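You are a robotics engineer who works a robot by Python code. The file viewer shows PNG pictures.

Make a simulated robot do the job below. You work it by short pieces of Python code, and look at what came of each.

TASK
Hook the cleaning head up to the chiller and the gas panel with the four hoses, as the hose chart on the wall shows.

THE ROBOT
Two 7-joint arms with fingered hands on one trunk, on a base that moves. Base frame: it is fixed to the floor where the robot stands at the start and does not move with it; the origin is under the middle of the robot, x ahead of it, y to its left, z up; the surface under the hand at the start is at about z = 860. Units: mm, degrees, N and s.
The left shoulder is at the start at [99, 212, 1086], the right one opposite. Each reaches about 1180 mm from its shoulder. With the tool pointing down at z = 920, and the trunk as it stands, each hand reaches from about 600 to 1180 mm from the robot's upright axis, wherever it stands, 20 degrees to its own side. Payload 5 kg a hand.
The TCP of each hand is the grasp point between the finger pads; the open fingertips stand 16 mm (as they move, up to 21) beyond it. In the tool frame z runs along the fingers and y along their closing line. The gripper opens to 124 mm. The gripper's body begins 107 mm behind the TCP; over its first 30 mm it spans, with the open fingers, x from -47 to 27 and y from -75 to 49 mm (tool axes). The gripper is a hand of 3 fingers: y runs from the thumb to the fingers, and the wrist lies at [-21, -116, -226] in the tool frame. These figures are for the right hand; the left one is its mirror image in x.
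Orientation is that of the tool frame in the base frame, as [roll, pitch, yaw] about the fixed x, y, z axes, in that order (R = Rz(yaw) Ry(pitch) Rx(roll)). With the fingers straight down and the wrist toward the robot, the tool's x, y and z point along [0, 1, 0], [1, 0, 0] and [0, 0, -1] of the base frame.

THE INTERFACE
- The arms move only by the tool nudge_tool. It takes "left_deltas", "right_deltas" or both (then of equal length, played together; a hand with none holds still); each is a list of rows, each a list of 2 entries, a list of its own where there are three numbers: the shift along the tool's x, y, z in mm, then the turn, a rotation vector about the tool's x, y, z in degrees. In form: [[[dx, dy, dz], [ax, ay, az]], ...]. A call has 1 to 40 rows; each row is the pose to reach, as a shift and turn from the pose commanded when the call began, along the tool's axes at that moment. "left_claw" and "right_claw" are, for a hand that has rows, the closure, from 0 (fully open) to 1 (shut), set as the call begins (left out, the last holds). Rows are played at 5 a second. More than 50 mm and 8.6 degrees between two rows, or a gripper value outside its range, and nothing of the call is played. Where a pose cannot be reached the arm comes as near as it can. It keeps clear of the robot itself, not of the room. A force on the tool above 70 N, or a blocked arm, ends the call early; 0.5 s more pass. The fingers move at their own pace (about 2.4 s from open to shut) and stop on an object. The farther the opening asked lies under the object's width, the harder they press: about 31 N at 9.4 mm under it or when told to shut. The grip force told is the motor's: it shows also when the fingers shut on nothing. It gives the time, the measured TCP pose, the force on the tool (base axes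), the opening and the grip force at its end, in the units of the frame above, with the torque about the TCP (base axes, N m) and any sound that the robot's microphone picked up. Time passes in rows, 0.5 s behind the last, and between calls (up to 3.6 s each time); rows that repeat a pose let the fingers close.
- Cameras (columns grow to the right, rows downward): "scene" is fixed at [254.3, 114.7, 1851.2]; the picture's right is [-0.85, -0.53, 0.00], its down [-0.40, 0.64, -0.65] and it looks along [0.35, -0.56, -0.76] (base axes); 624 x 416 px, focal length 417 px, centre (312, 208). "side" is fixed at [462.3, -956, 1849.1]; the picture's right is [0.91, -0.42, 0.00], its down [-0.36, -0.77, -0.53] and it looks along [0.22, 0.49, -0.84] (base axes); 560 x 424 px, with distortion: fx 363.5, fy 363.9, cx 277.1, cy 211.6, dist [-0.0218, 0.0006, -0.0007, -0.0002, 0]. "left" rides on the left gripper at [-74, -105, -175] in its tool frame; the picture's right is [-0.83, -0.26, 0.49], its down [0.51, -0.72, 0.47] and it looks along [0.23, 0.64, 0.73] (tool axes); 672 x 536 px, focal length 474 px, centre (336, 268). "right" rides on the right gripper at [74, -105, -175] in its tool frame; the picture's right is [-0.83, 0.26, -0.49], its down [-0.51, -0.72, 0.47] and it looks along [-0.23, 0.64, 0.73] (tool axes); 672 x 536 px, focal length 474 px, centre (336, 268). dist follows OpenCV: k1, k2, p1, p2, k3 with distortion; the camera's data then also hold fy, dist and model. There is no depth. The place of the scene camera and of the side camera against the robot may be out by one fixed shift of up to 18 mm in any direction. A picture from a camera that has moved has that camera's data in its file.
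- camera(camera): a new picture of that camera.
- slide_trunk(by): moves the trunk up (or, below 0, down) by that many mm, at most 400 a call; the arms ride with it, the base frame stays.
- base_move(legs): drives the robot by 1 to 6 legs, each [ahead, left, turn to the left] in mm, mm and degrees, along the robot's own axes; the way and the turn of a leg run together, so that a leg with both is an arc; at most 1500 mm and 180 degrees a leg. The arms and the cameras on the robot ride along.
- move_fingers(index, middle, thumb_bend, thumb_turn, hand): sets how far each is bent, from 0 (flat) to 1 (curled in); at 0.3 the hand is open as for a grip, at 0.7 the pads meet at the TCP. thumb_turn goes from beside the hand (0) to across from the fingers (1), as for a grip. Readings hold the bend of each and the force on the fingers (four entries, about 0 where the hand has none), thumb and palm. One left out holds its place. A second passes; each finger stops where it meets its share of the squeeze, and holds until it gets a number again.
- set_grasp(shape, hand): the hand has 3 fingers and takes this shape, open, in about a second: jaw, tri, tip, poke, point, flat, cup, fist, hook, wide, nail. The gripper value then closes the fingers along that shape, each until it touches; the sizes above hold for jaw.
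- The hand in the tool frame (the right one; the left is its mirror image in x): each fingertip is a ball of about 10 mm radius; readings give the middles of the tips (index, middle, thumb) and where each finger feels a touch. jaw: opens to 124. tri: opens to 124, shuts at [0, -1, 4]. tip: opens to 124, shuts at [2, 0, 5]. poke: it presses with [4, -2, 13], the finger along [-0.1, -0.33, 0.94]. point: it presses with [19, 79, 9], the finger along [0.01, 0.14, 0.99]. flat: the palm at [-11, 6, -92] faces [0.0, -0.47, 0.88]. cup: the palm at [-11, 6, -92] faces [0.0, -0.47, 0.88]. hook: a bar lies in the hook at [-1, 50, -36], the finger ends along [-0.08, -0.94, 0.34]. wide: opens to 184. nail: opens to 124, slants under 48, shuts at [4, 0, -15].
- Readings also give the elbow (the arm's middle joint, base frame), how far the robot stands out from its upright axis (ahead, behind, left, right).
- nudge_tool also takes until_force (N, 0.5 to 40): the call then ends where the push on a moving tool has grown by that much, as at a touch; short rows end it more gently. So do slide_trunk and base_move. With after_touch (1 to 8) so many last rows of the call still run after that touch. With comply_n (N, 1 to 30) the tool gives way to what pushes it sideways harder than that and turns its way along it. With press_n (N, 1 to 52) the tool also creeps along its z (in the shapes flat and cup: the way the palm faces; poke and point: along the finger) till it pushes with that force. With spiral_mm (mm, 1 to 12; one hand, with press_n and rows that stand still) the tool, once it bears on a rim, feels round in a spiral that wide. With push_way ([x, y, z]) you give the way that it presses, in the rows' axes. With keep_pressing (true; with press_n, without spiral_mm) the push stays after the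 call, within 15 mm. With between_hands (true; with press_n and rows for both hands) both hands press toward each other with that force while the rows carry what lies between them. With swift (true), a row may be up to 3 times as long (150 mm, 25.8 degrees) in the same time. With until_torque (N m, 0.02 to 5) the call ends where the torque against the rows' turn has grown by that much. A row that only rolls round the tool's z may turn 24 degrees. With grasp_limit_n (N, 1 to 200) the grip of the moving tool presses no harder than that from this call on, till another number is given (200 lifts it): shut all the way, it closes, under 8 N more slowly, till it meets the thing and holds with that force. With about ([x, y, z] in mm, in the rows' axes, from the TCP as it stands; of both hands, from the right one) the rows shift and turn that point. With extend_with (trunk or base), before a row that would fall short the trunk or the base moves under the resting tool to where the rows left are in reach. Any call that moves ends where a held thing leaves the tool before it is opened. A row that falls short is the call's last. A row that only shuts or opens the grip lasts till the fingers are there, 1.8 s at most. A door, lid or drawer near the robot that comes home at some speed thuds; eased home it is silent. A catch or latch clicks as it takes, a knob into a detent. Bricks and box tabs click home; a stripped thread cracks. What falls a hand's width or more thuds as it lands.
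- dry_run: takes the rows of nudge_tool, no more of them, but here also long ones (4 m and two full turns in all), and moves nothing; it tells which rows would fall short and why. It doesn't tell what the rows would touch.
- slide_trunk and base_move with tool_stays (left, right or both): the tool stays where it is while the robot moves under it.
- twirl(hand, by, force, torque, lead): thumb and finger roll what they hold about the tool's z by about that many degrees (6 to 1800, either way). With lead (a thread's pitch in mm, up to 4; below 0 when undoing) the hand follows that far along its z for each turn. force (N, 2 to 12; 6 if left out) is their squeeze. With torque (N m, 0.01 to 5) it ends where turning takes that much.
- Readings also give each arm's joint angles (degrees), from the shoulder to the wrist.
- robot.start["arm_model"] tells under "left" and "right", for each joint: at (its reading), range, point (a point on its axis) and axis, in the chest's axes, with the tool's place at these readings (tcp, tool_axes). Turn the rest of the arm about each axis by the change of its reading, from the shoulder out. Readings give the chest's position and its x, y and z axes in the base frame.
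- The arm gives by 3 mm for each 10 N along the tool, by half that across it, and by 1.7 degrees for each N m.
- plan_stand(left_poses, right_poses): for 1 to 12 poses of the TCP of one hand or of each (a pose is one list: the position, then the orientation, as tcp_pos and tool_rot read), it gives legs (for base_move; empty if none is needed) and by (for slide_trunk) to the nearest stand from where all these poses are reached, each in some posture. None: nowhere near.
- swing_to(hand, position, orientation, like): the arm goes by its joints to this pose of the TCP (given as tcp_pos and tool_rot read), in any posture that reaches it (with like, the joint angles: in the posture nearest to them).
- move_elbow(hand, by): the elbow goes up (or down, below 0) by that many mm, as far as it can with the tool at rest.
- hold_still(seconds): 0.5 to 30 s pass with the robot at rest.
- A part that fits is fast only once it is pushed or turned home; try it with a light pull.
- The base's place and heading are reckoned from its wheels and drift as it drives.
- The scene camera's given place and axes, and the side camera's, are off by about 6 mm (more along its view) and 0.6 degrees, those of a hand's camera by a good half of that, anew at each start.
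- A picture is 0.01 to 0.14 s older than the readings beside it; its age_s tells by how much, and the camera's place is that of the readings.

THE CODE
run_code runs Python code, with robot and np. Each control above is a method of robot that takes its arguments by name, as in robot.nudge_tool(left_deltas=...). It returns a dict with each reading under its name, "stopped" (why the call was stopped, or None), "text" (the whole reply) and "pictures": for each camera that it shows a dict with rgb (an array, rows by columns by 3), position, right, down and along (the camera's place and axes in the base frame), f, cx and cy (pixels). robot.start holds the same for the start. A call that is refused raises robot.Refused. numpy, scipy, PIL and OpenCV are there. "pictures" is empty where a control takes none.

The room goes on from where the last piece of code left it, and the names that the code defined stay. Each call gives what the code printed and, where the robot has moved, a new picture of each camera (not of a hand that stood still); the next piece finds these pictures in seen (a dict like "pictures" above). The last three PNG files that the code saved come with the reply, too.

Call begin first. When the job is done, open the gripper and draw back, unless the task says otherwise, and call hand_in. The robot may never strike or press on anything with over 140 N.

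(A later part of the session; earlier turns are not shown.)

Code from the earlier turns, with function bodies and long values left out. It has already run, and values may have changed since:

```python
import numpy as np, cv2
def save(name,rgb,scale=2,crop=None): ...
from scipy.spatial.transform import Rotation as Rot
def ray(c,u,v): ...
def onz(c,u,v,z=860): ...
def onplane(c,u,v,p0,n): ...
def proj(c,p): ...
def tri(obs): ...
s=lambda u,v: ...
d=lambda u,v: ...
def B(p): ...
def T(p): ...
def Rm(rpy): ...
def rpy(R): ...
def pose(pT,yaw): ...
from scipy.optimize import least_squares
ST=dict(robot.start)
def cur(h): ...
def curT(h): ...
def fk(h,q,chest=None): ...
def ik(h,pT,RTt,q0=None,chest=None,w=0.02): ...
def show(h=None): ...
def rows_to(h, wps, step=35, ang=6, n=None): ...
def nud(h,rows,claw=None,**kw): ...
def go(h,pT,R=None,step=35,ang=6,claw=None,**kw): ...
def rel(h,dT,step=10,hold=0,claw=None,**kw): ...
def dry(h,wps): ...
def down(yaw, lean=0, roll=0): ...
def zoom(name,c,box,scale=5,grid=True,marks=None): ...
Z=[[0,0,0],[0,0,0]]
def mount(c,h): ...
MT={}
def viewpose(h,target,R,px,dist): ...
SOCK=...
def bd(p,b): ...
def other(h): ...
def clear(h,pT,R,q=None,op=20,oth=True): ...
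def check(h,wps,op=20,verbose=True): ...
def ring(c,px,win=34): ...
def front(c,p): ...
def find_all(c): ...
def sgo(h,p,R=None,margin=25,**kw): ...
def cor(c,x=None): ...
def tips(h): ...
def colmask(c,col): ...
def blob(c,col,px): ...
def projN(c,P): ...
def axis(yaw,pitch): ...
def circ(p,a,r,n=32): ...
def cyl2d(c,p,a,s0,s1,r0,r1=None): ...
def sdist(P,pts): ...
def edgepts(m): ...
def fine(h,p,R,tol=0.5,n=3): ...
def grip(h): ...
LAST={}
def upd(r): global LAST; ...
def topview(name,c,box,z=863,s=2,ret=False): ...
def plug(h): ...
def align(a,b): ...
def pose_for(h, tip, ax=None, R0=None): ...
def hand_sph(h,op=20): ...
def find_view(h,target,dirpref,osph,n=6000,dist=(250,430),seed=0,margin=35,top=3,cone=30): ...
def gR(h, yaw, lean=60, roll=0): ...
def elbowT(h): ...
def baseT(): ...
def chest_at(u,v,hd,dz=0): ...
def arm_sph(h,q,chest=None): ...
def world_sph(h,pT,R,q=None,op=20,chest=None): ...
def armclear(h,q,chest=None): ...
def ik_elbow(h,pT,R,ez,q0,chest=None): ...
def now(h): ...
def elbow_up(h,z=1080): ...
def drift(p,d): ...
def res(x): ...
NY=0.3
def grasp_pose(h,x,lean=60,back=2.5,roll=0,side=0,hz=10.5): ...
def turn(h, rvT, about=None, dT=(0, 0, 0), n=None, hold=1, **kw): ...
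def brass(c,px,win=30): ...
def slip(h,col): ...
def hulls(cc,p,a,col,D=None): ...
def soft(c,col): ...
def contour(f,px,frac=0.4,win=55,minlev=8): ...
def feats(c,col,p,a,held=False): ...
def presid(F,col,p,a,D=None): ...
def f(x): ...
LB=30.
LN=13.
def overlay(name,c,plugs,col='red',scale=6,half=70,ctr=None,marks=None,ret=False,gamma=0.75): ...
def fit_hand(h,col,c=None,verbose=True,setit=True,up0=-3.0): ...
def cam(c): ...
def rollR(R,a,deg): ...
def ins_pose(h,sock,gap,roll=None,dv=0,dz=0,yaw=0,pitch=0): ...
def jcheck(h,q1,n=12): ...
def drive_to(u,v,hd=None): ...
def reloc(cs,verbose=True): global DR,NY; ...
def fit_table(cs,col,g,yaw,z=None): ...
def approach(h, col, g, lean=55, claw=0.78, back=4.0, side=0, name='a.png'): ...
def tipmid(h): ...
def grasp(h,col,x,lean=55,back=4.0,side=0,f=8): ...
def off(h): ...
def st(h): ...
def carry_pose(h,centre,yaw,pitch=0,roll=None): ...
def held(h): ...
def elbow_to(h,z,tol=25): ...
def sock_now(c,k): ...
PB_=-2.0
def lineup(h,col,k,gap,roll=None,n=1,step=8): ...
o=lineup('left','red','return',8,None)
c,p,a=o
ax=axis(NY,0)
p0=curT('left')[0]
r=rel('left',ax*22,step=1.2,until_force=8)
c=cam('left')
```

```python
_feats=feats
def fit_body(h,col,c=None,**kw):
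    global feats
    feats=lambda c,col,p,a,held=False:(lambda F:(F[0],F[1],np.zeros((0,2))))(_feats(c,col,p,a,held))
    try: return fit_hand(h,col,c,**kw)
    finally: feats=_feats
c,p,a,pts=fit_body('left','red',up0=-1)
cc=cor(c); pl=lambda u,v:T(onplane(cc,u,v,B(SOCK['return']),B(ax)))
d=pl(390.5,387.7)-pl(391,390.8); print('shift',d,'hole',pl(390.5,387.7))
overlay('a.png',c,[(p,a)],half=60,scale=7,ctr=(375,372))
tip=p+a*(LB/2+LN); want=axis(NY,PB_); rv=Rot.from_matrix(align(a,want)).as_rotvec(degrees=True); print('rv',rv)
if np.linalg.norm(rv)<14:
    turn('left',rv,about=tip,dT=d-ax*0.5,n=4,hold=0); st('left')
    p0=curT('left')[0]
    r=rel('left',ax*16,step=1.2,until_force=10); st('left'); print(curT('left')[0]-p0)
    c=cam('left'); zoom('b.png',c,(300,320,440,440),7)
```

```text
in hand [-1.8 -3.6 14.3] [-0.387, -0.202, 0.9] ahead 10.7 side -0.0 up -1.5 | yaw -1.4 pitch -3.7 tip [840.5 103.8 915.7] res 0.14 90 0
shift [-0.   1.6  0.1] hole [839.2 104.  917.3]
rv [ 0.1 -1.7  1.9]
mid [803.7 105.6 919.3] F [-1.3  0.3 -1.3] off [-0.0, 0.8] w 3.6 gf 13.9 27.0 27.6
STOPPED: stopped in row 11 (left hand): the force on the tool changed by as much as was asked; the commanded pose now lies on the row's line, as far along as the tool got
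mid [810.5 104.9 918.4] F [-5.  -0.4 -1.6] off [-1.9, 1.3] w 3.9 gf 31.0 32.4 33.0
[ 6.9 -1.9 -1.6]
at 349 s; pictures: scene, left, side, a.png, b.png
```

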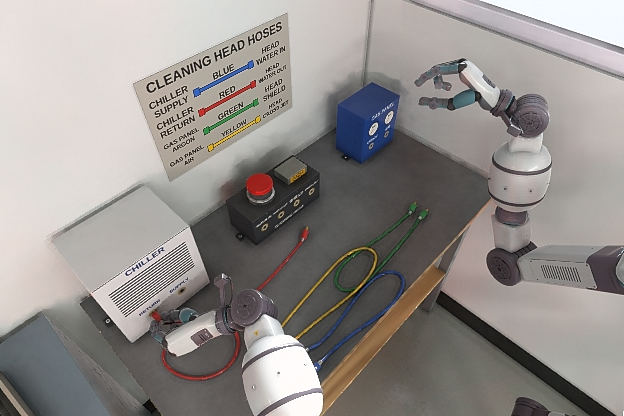

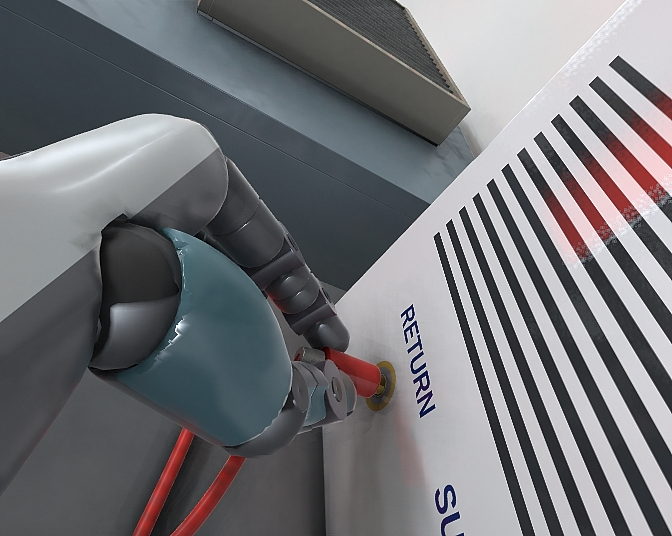

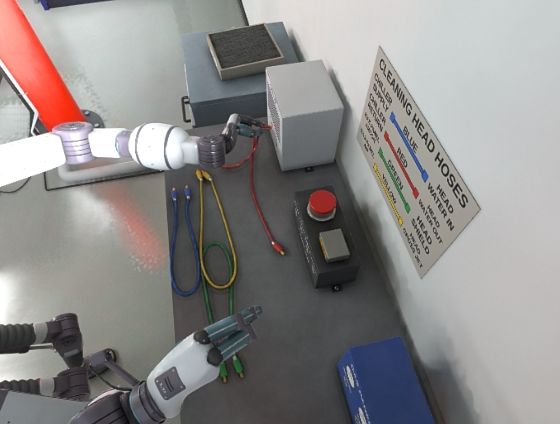

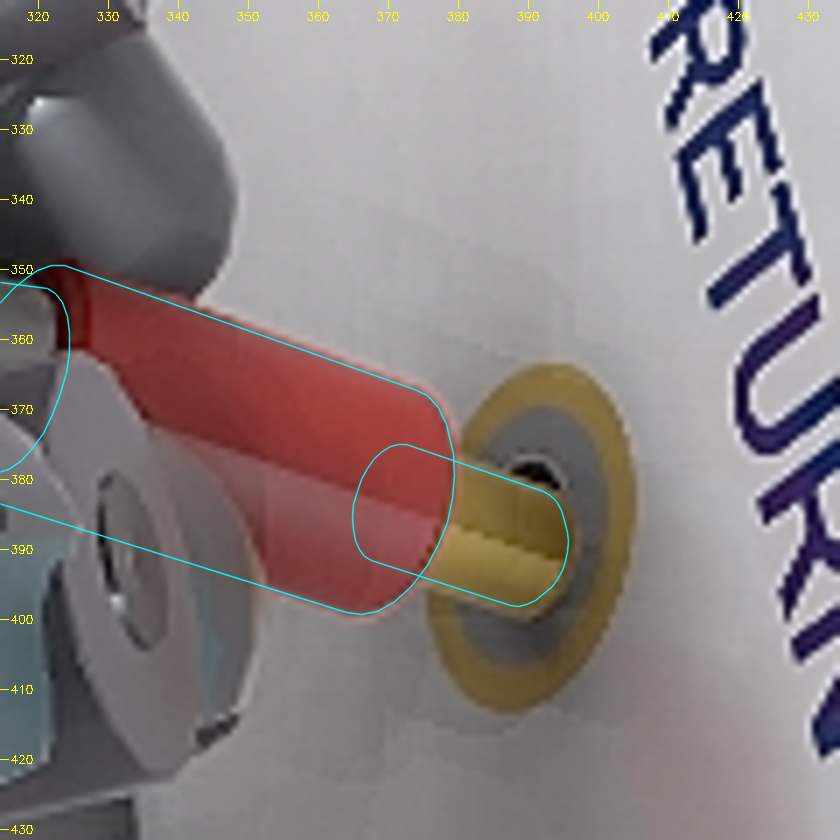

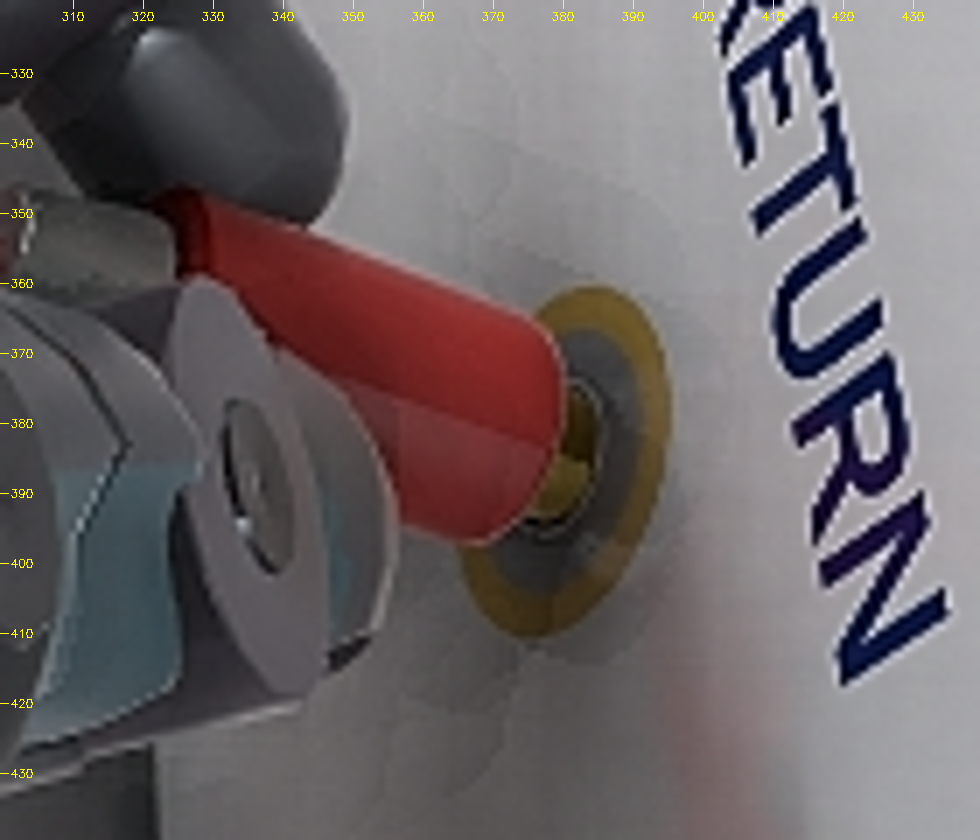

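```python
def nud(h,rows,claw=None,**kw):
    a={h+'_deltas':rows}
    if claw is not None: a[h+'_claw']=claw
    r=upd(robot.nudge_tool(**a,**kw))
    if r['stopped']: print('STOP:',r['stopped'][:95])
    for line in r['text'].split('\n'):
        if any(w in line.lower() for w in('sound','click','thud','short','heard','microphone')): print('  >>',line)
    return r
for i in range(6):
    r=rel('left',ax*2,step=1,hold=0); st('left')
    F=T(ST['left_contact_force'])
    if 'click' in r['text'].lower() or F[0]<-22 or not LAST.get('left_touch'): break
c=cam('left'); zoom('b.png',c,(300,320,440,440),7)
```

```text
mid [810.6 105.1 918.4] F [-8.1 -0.9 -1.9] off [-1.6, 1.6] w 3.8 gf 30.7 32.6 33.4
mid [811.3 104.7 917.3] F [-12.1  -2.2  -2.2] off [-2.1, 0.9] w 3.8 gf 31.2 32.3 34.5
mid [811.6 104.6 917.5] F [-15.6  -1.5  -2.6] off [-1.9, 1.1] w 3.8 gf 31.5 32.8 34.5
mid [812.6 107.  917.9] F [-16.6  -0.1  -1.5] off [-0.9, 1.4] w 3.7 gf 30.7 29.3 30.9
mid [813.1 107.  917.9] F [-19.2  -0.8  -0.2] off [-1.6, 1.1] w 4.0 gf 30.9 30.4 32.5
mid [814.7 107.9 918.5] F [-21.8   0.3   0.5] off [-2.3, 1.1] w 3.9 gf 31.4 30.4 32.2
at 354 s; pictures: scene, left, side, b.png
```

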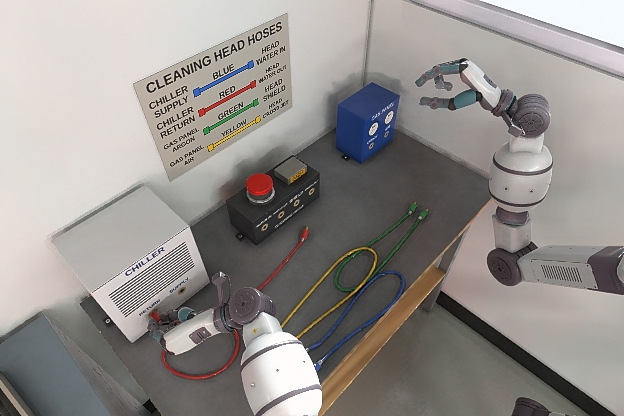

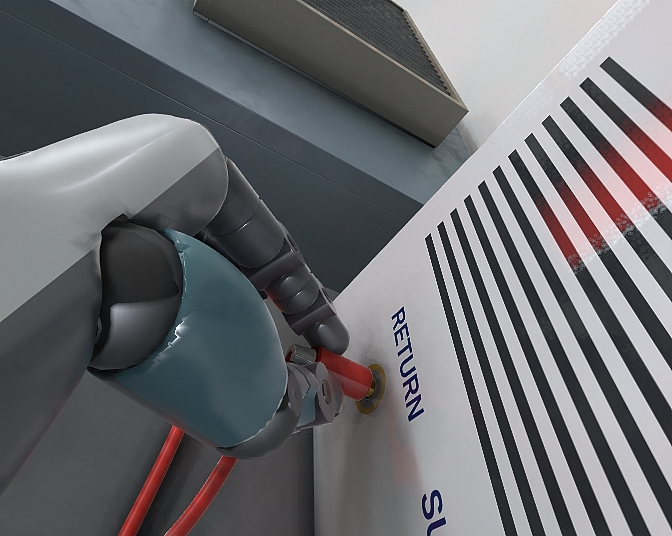

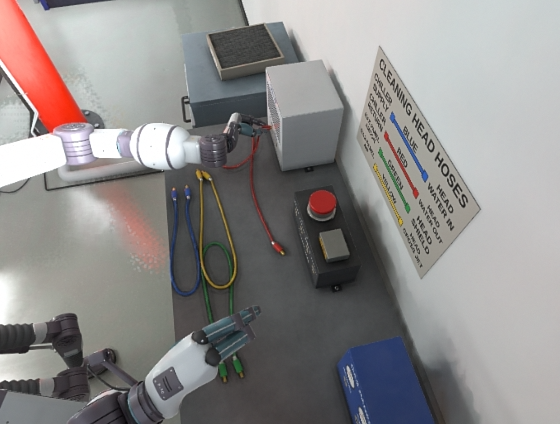

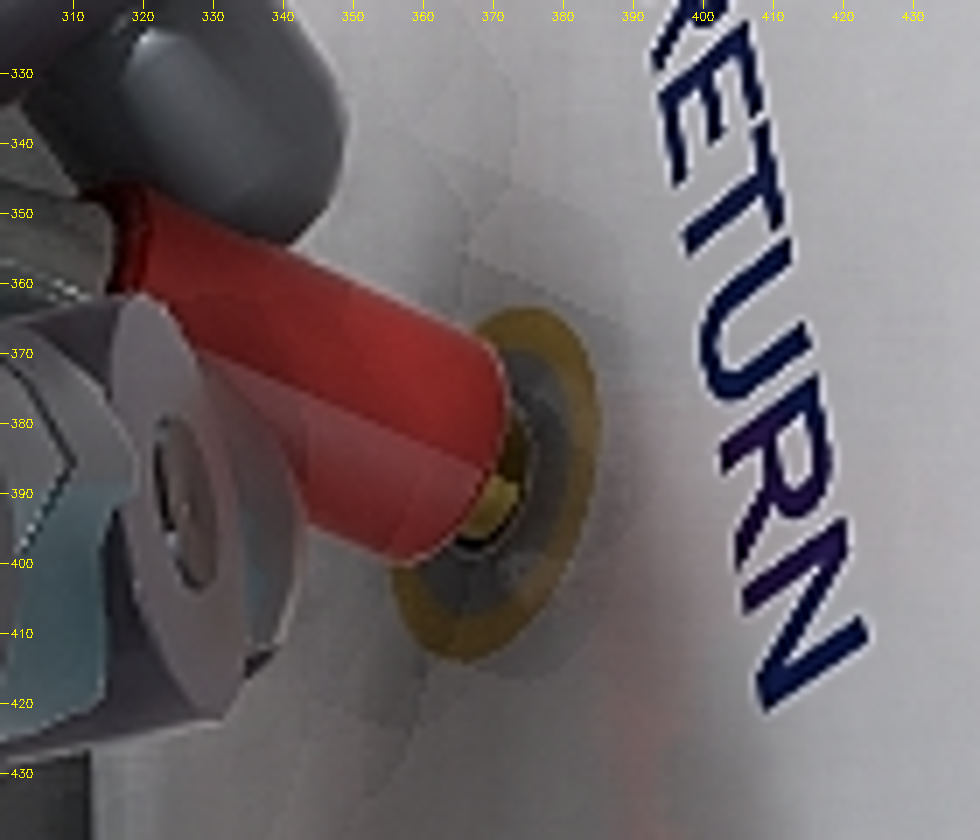

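```python
def axis_dir_px(c,k):
    A=projN(cor(c),[SOCK[k]-axis(NY,0)*35,SOCK[k]]); return A
r=rel('left',-ax*4+[0,-3,-0.5],step=1.5); st('left')
c,p,a,pts=fit_body('left','red',up0=-1); print('rear',p-a*15,'front',p+a*15,SOCK['return'])
overlay('a.png',c,[(p,a)],half=60,scale=7,ctr=(365,372),marks=list(axis_dir_px(c,'return')))
```

```text
mid [814.6 107.7 918.3] F [-12.4   4.1   1.6] off [-2.4, 1.8] w 3.9 gf 31.4 32.5 29.4
in hand [ 2.3 -2.8 11.5] [-0.366, -0.242, 0.899] ahead 7.2 side -1.0 up -3.1 | yaw -1.1 pitch -2.8 tip [849.7 105.9 913.6] res 0.14 75 0
rear [806.7 106.7 915.6] front [836.7 106.1 914.2] [839.2 103.8 917.4]
at 355 s; pictures: scene, side, a.png
```

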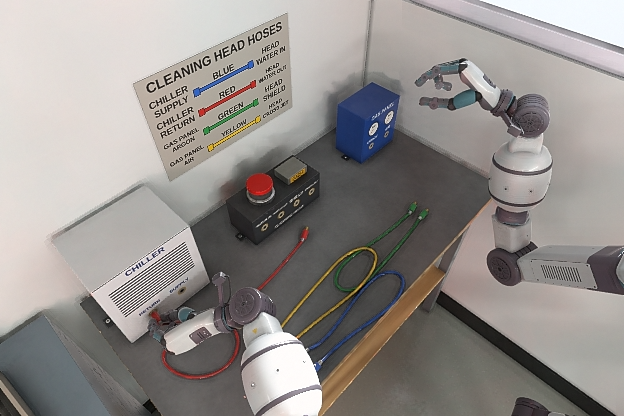

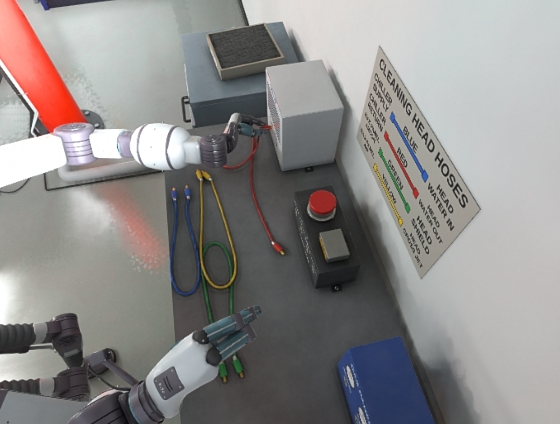

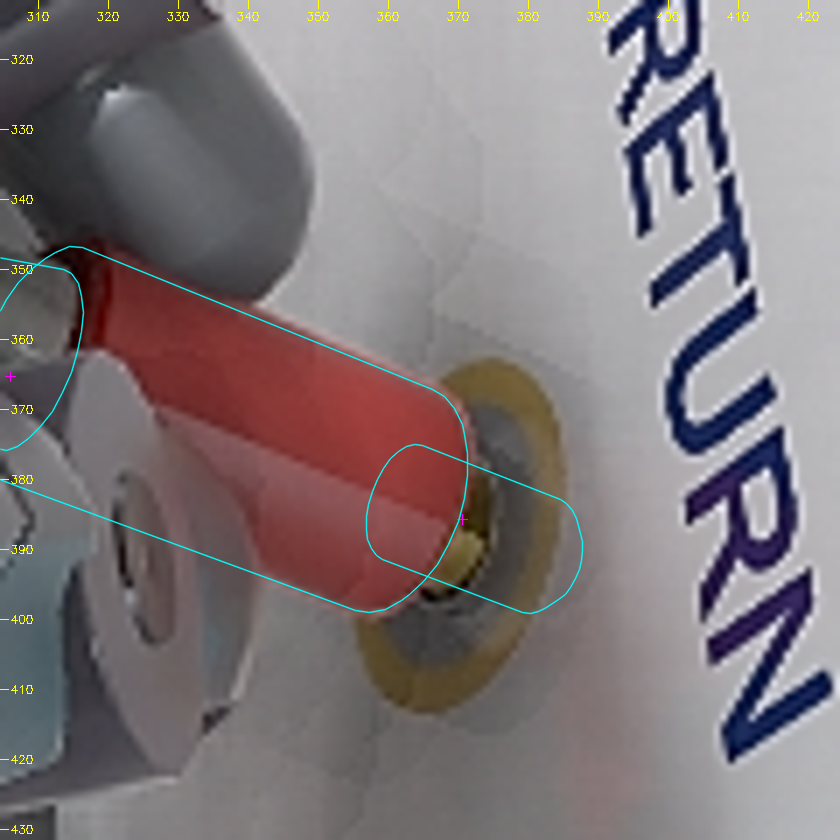

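```python
print([k for k in LAST.keys() if 'left' not in k and 'right' not in k])
def gap_px(h,col,k):
    c=cam(h); cc=cor(c); bo,br=soft(c,col)
    return c
for i in range(9):
    F=T(ST['left_contact_force'])
    r=rel('left',ax*2+np.array([0,F[1],F[2]])*0.2,step=1.2,hold=0); st('left')
    F=T(ST['left_contact_force'])
    if 'click' in r['text'].lower() or F[0]<-34 or not LAST.get('left_touch'): break
c=cam('left'); zoom('b.png',c,(300,320,440,440),7)
```

```text
['stopped', 'text', 'clock', 'robot x, y, heading', 'stands out', 'chest position', 'chest axes', 'pictures']
mid [814.8 107.9 918. ] F [-16.2   2.5   1. ] off [-2.4, 1.1] w 3.9 gf 31.0 31.8 30.2
mid [813.6 107.8 918.6] F [-18.3   2.4   1.6] off [-2.6, 1.3] w 3.9 gf 30.8 31.5 30.8
mid [814.5 107.3 917.5] F [-22.    1.    1.8] off [-3.2, 2.0] w 4.0 gf 30.7 30.2 31.5
mid [814.7 108.3 917.9] F [-25.    0.8   0.2] off [-2.9, 1.5] w 4.0 gf 31.0 29.0 31.6
mid [815.6 107.1 919.8] F [-25.6   0.1  -0.4] off [-3.7, 2.0] w 4.0 gf 30.8 28.0 32.1
mid [817.5 106.3 919.1] F [-24.3  -1.1   4.8] off [-4.4, 1.1] w 3.9 gf 31.0 28.3 32.4
mid [818.8 103.6 920.5] F [-22.9  -0.8   4.8] off [-7.1, 0.4] w 3.4 gf 31.5 30.1 32.2
mid [818.2 104.3 920.1] F [-26.5  -2.9   3.3] off [-8.7, 1.4] w 3.4 gf 30.7 30.6 32.9
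mid [821.9 103.4 921.1] F [-28.5  -3.9   3.1] off [-10.9, 0.0] w 3.6 gf 30.7 29.8 32.9
at 361 s; pictures: scene, left, side, b.png
```

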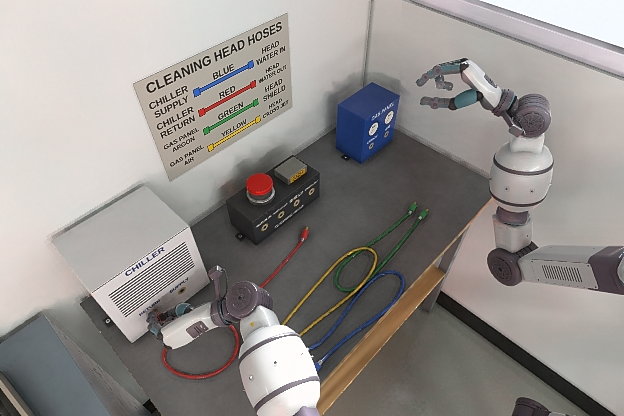

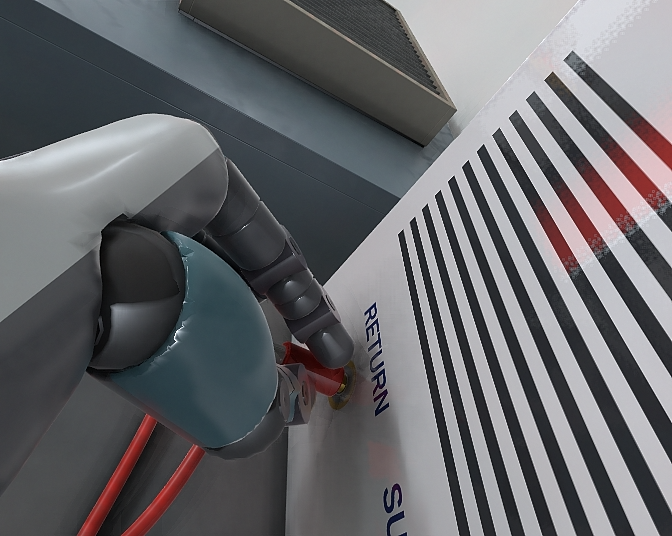

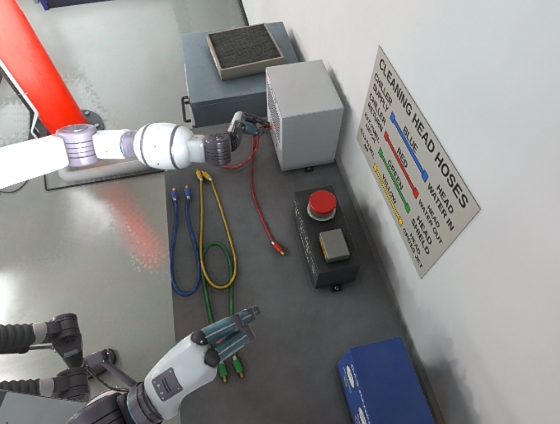

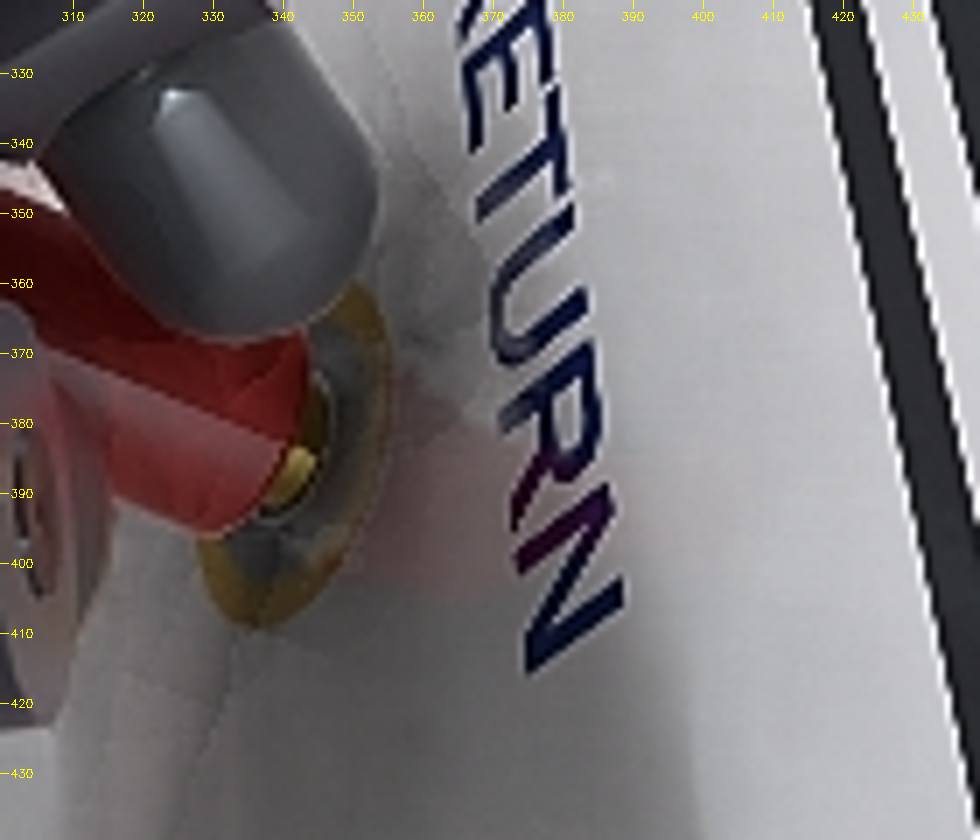

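```python
def relax(h,tol=1.5,n=8,k=0.3):
    for i in range(n):
        F=T(ST[h+'_contact_force'])
        if np.linalg.norm(F)<tol: break
        rel(h,np.clip(F*k,-4,4),step=2,hold=0)
    print('relaxed',T(ST[h+'_contact_force']))
relax('left',2.5)
nud('left',[Z]*3,claw=1.0,grasp_limit_n=8); relax('left',2)
nud('left',[Z]*5,claw=0.76); st('left')
rel('left',-ax*14+[0,0,3],step=3)
upd(robot.hold_still(seconds=1)); c=cam('left'); zoom('b.png',c,(300,320,440,440),7,marks=list(axis_dir_px(c,'return'))); print(tips('left'))
```

```text
relaxed [-0.9  1.7  0.9]
relaxed [-0.2 -0.   0.9]
mid [824.4 107.8 928.1] F [-7.6  2.3 -1.4] off None w 28.8 gf 0.1 0.0 7.5
[[809.1 129.5 931.5]
 [752.7  88.  945.1]
 [817.2  78.9 932. ]]
at 371 s; pictures: scene, right, left, side, b.png
```

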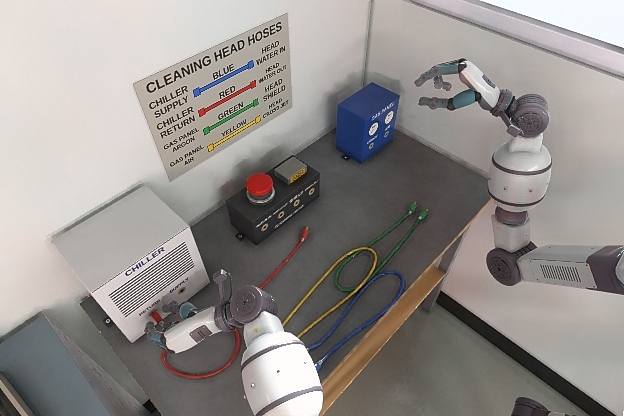

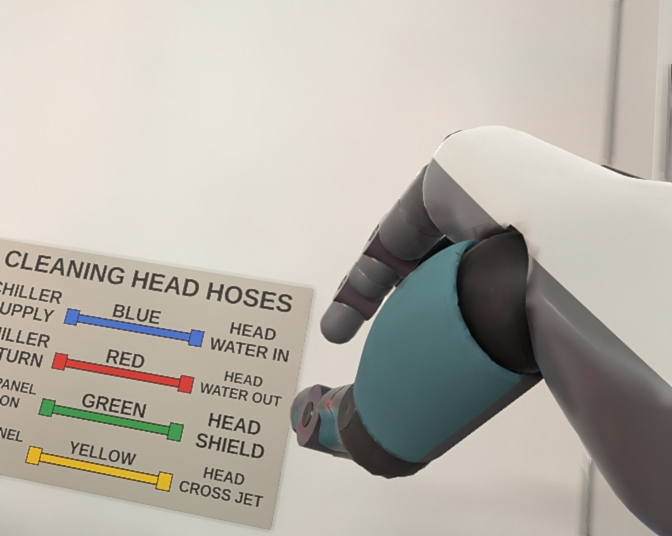

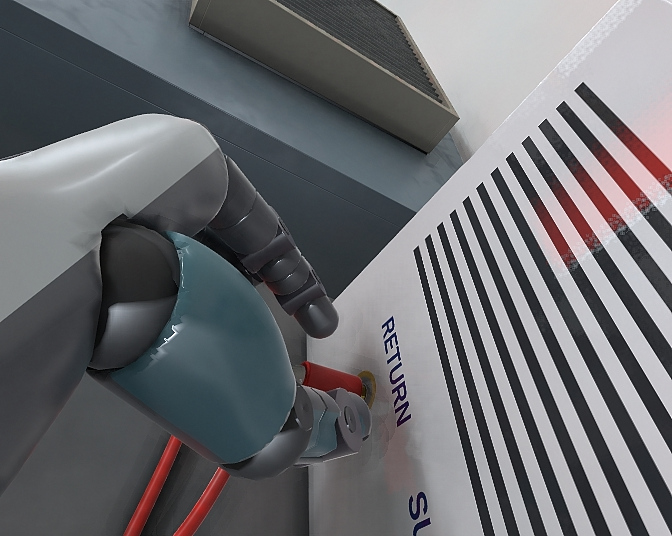

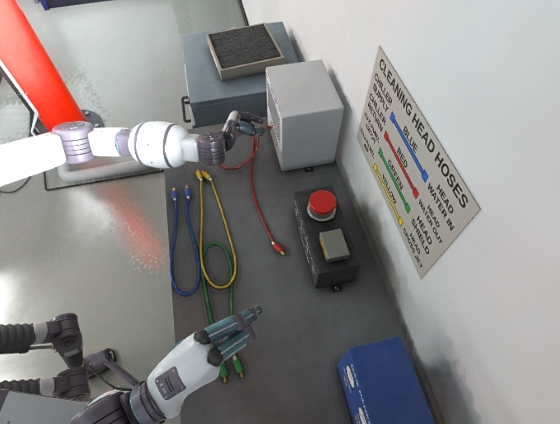

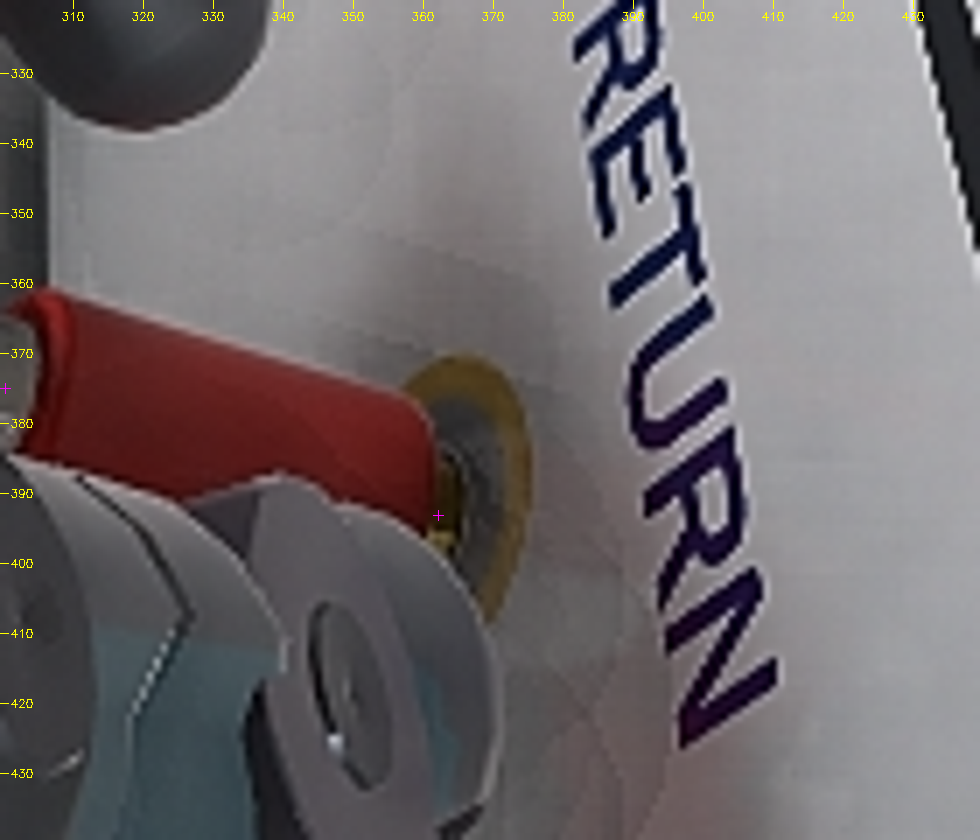

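```python
rel('left',-ax*25+[0,0,35],step=8)
osph=[(np.array([0,0,0.]),1,'x')]
def look_at(h,target,R,px,dist,**kw):
    p=viewpose(h,target,R,px,dist); sgo(h,p,R,**kw); upd(robot.hold_still(seconds=.5)); return cam(h)
for R in (gR('left',-20,30),gR('left',-10,35),gR('left',0,35),gR('left',0,25)):
    p=viewpose('left',SOCK['return']-ax*10,R,(420,400),260); check('left',[(p,R)],op=28); print(p+R@MT['left'][0])
```

```text
[789.1 127.8 959.6] ikerr 0.0 q [100.  41. -62.  73.  35. -70.  98.] [(36, 'f', 'chiller'), (69, 'p', 'chiller'), (85, 'f', 'table')]
[ 731.1   36.5 1148.6]
[782.1 121.1 955.4] ikerr 0.0 q [ 97.  40. -61.  77.  27. -75. 113.] [(46, 'f', 'chiller'), (81, 'f', 'table'), (90, 'p', 'chiller')]
[ 724.7   23.9 1141.7]
[779.8 112.7 955.4] ikerr 0.0 q [ 97.  37. -60.  77.  22. -84. 120.] [(47, 'f', 'chiller'), (91, 'f', 'table'), (104, 'p', 'chiller')]
[ 740.1    7.  1141.7]
[787.1 112.7 963.4] ikerr 0.0 q [101.  32. -60.  68.  26. -90. 111.] [(44, 'f', 'chiller'), (93, 'f', 'table'), (98, 'p', 'chiller')]
[ 780.4    7.  1153.8]
at 372 s; pictures: scene, left, side
```

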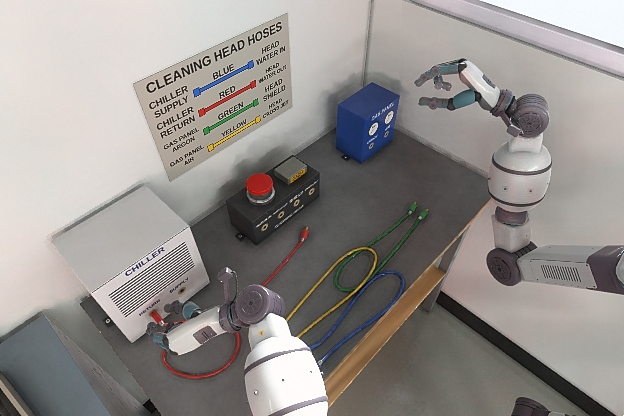

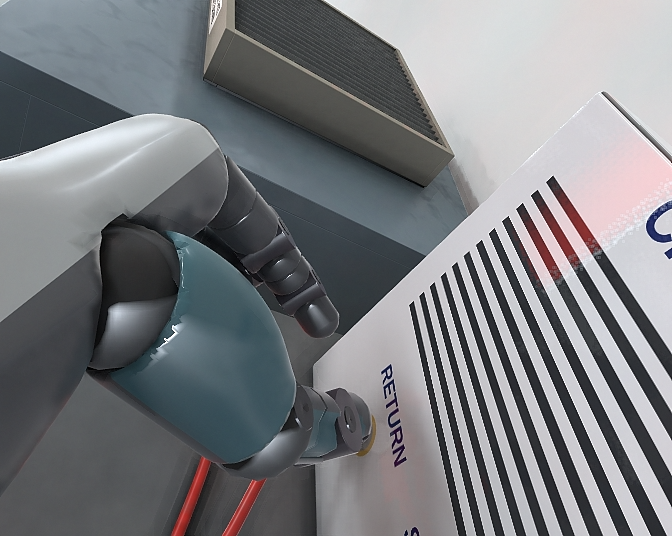

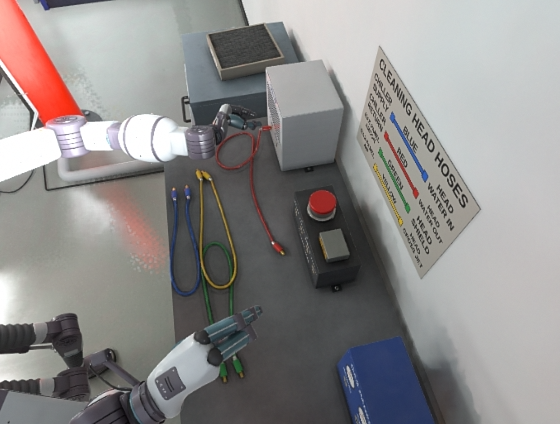

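```python
def hole(c,px,win=30):
    return ring(c,px,win)
def ring_arc(c,k,guess=None):
    # fit the socket's place in its panel plane to the visible part of the brass ring
    cc=cor(c); p0=SOCK[k]; a=axis(NY,0); px=projN(cc,[p0])[0]
    im=np.asarray(c['rgb']).astype(np.float32); br=np.minimum(im[...,0],im[...,1])-im[...,2]-np.maximum(0,im[...,0]-1.45*im[...,1])
    br=cv2.GaussianBlur(br,(0,0),0.6); lf=np.cross([0,0,1],a)
    best=None; t=np.linspace(0,2*np.pi,72,endpoint=False); E=np.outer(np.cos(t),lf)+np.outer(np.sin(t),[0,0,1])
    def sc(d):
        o=0
        for r,w in((10.6,1),(8.2,-.6),(13.2,-.6)):
            P=projN(cc,p0+lf*d[0]+[0,0,d[1]]+E*r).astype(np.float32); o=o+w*np.clip(cv2.remap(br,P[None,:,0],P[None,:,1],cv2.INTER_LINEAR)[0],0,45)
        return np.maximum(o,0).sum()
    g=np.arange(-6,6.1,.75); d=max(((x,y) for x in g for y in g),key=sc); g=np.arange(-.75,.76,.15); d=max(((d[0]+x,d[1]+y) for x in g for y in g),key=sc)
    return p0+lf*d[0]+[0,0,d[1]]
def seat(c,col,k,name='a.png',g0=3):
    s=ring_arc(c,k); a0=axis(NY,0); x=np.array([g0,0.])
    lf=np.cross([0,0,1],a0); vd=s-T(cor(c)['position']); side=np.cross(vd,a0); side/=np.linalg.norm(side)
    def mk(x):
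        a=a0+side*np.tan(np.radians(x[1])); a/=np.linalg.norm(a); return s-a*(x[0]+15),a
    for it in range(2):
        p,a=mk(x); cc,PB,PN=feats(c,col,p-a*4,a)
        r=least_squares(lambda x:presid((cc,PB,np.zeros((0,2))),col,*mk(x)),x,loss='cauchy',f_scale=1.5 if it==0 else .7); x=r.x
    print(k,'gap %.1f tilt %.1f res %.2f'%(x[0],x[1],np.median(np.abs(r.fun))),s)
    overlay(name,c,[mk(x)],col,half=55,scale=7,marks=list(projN(cor(c),circ(s,a0,12.1,16))))
    return x
c=look_at('left',SOCK['return']-ax*10,gR('left',0,25),(420,400),250)
seat(c,'red','return')
zoom('b.png',c,(370,350,480,450),9)
```

```text
return gap 4.0 tilt 1.0 res 1.27 [839.2 102.1 921.6]
at 375 s; pictures: scene, left, side, a.png, b.png
```

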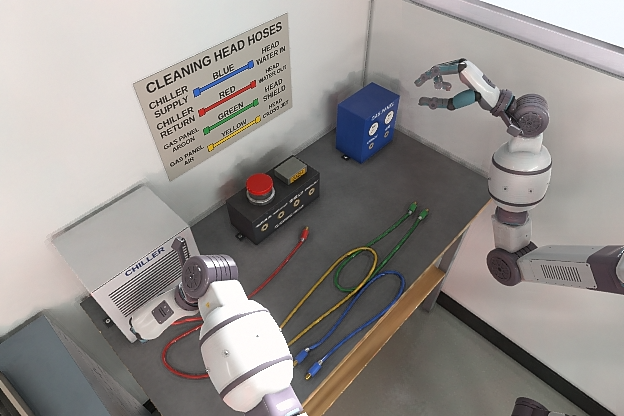

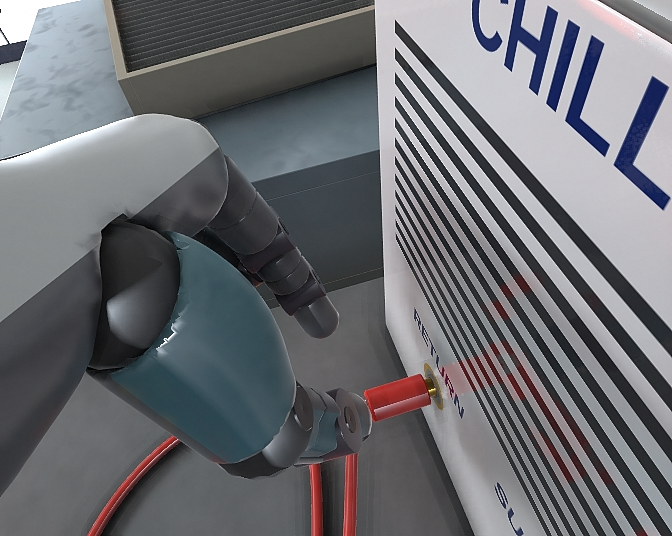

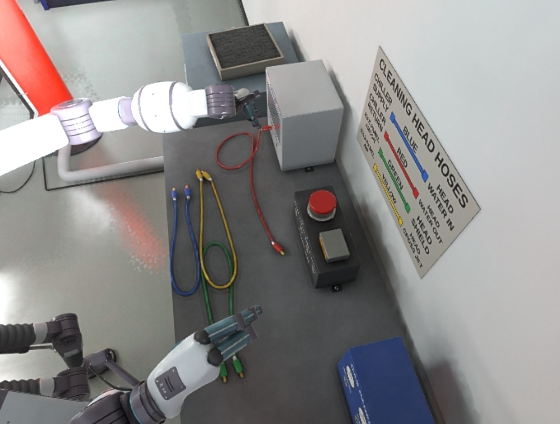

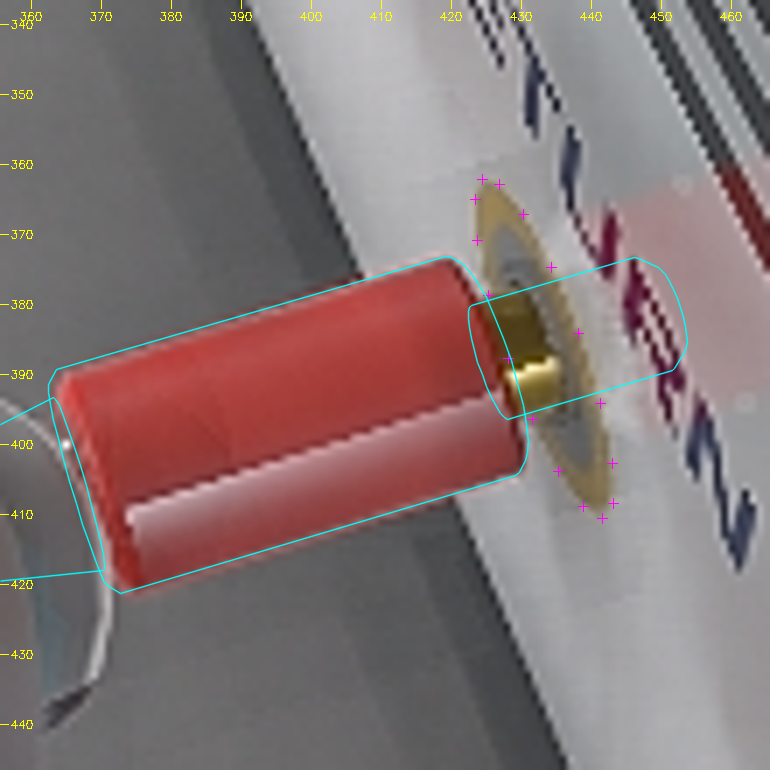

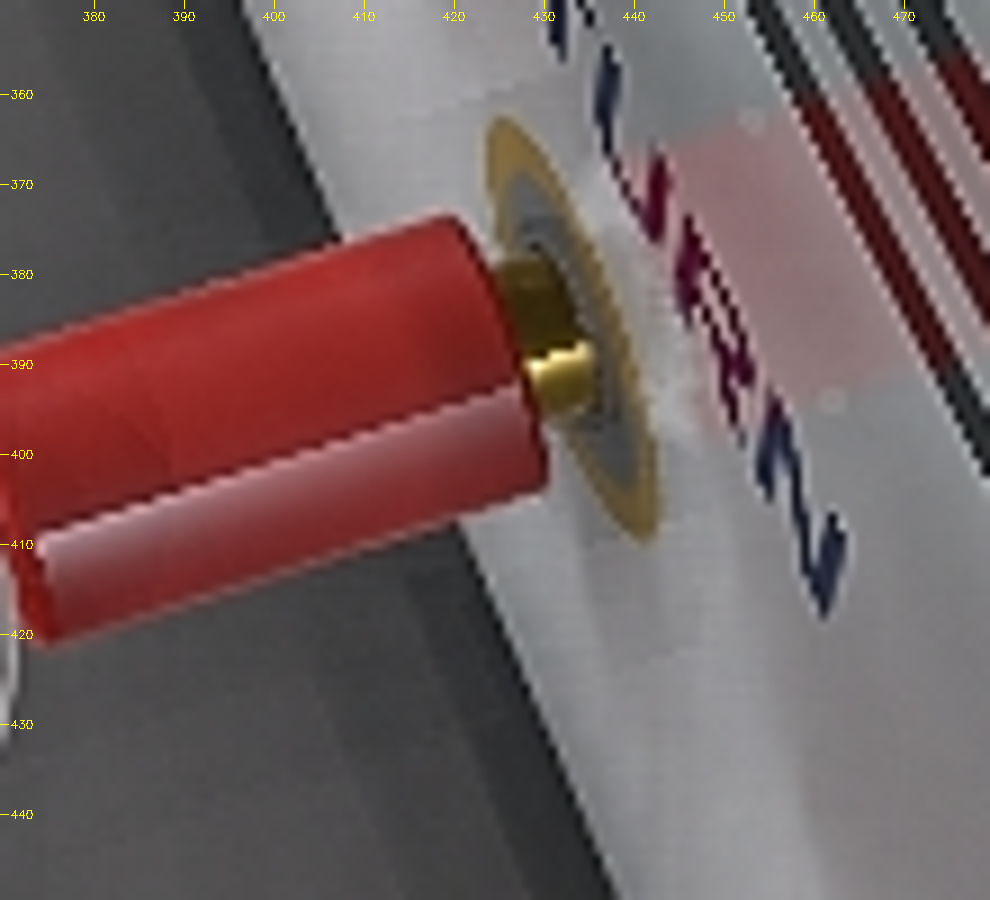

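```python
SOCK['return']=np.array([840.2,104.4,916.8])
def axis_pose(h,k,s,lean=55,dz=0):
    # tips' middle on the socket axis, s mm before the panel
    R=gR(h,NY,lean); ft=np.array(ST[h+'_fingertips']); d=R@(ft[0]-ft[2]); d/=np.linalg.norm(d)
    R=align(d,np.cross([0,0,1],axis(NY,0))*(1 if h=='left' else -1))@R
    return SOCK[k]-axis(NY,0)*s+[0,0,dz]-R@((ft[0]+ft[2])/2),R
nud('left',[Z]*4,claw=0.82); print(ST['left_fingertips'],ST['left_width'])
pw,Rw=axis_pose('left','return',24)
sgo('left',pw+[-8,0,35],Rw,margin=5); elbow_to('left',1050,60); fine('left',pw+[0,0,25],Rw,tol=1,n=1)
r=rel('left',[0,0,-25],step=3,until_force=3); fine('left',pw,Rw,tol=.6,n=2); print(tips('left'))
nud('left',[Z]*5,claw=1.0,grasp_limit_n=20); st('left'); relax('left',1.5,3); st('left')
c=cam('left'); seat(c,'red','return','a.png')
for i in range(4):
    rel('left',-ax*1.0,step=1,hold=1); st('left')
    if T(ST['left_contact_force'])[0]>6: break
c=cam('left'); seat(c,'red','return','b.png')
```

```text
[[-2.3, 20.2, 6.1], [13.2, -3.9, -56.3], [-0.7, -21.7, 4.4]] 21.7
[[814.6 123.4 918.2]
 [756.3  95.5 941.5]
 [815.   81.5 918. ]]
mid [815.7 104.2 919.4] F [1.  2.8 0.9] off [-2.3, -2.4] w 7.6 gf 20.0 18.5 16.4
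relaxed [0.1 0.4 1.2]
mid [815.  103.9 919.5] F [0.1 0.4 1.2] off [-2.9, -2.1] w 7.4 gf 19.9 18.2 17.6
return gap 4.1 tilt -1.5 res 0.51 [840.2 104.7 916.8]
mid [814.2 104.8 919.7] F [1.1 0.9 0.2] off [-3.7, -2.1] w 7.4 gf 19.9 17.1 17.6
mid [813.9 104.8 919.4] F [ 5.1 -0.   1.7] off [-3.6, -1.2] w 7.4 gf 19.5 17.7 17.5
mid [815.4 105.1 920.1] F [5.2 0.5 2.2] off [-4.0, -1.8] w 7.3 gf 19.8 18.1 17.3
mid [814.9 105.1 920. ] F [8.2 0.8 0.8] off [-3.2, -2.6] w 7.3 gf 20.2 17.7 16.7
return gap 4.6 tilt -2.0 res 0.46 [840.2 104.3 915. ]
at 387 s; pictures: scene, left, side, a.png, b.png
```

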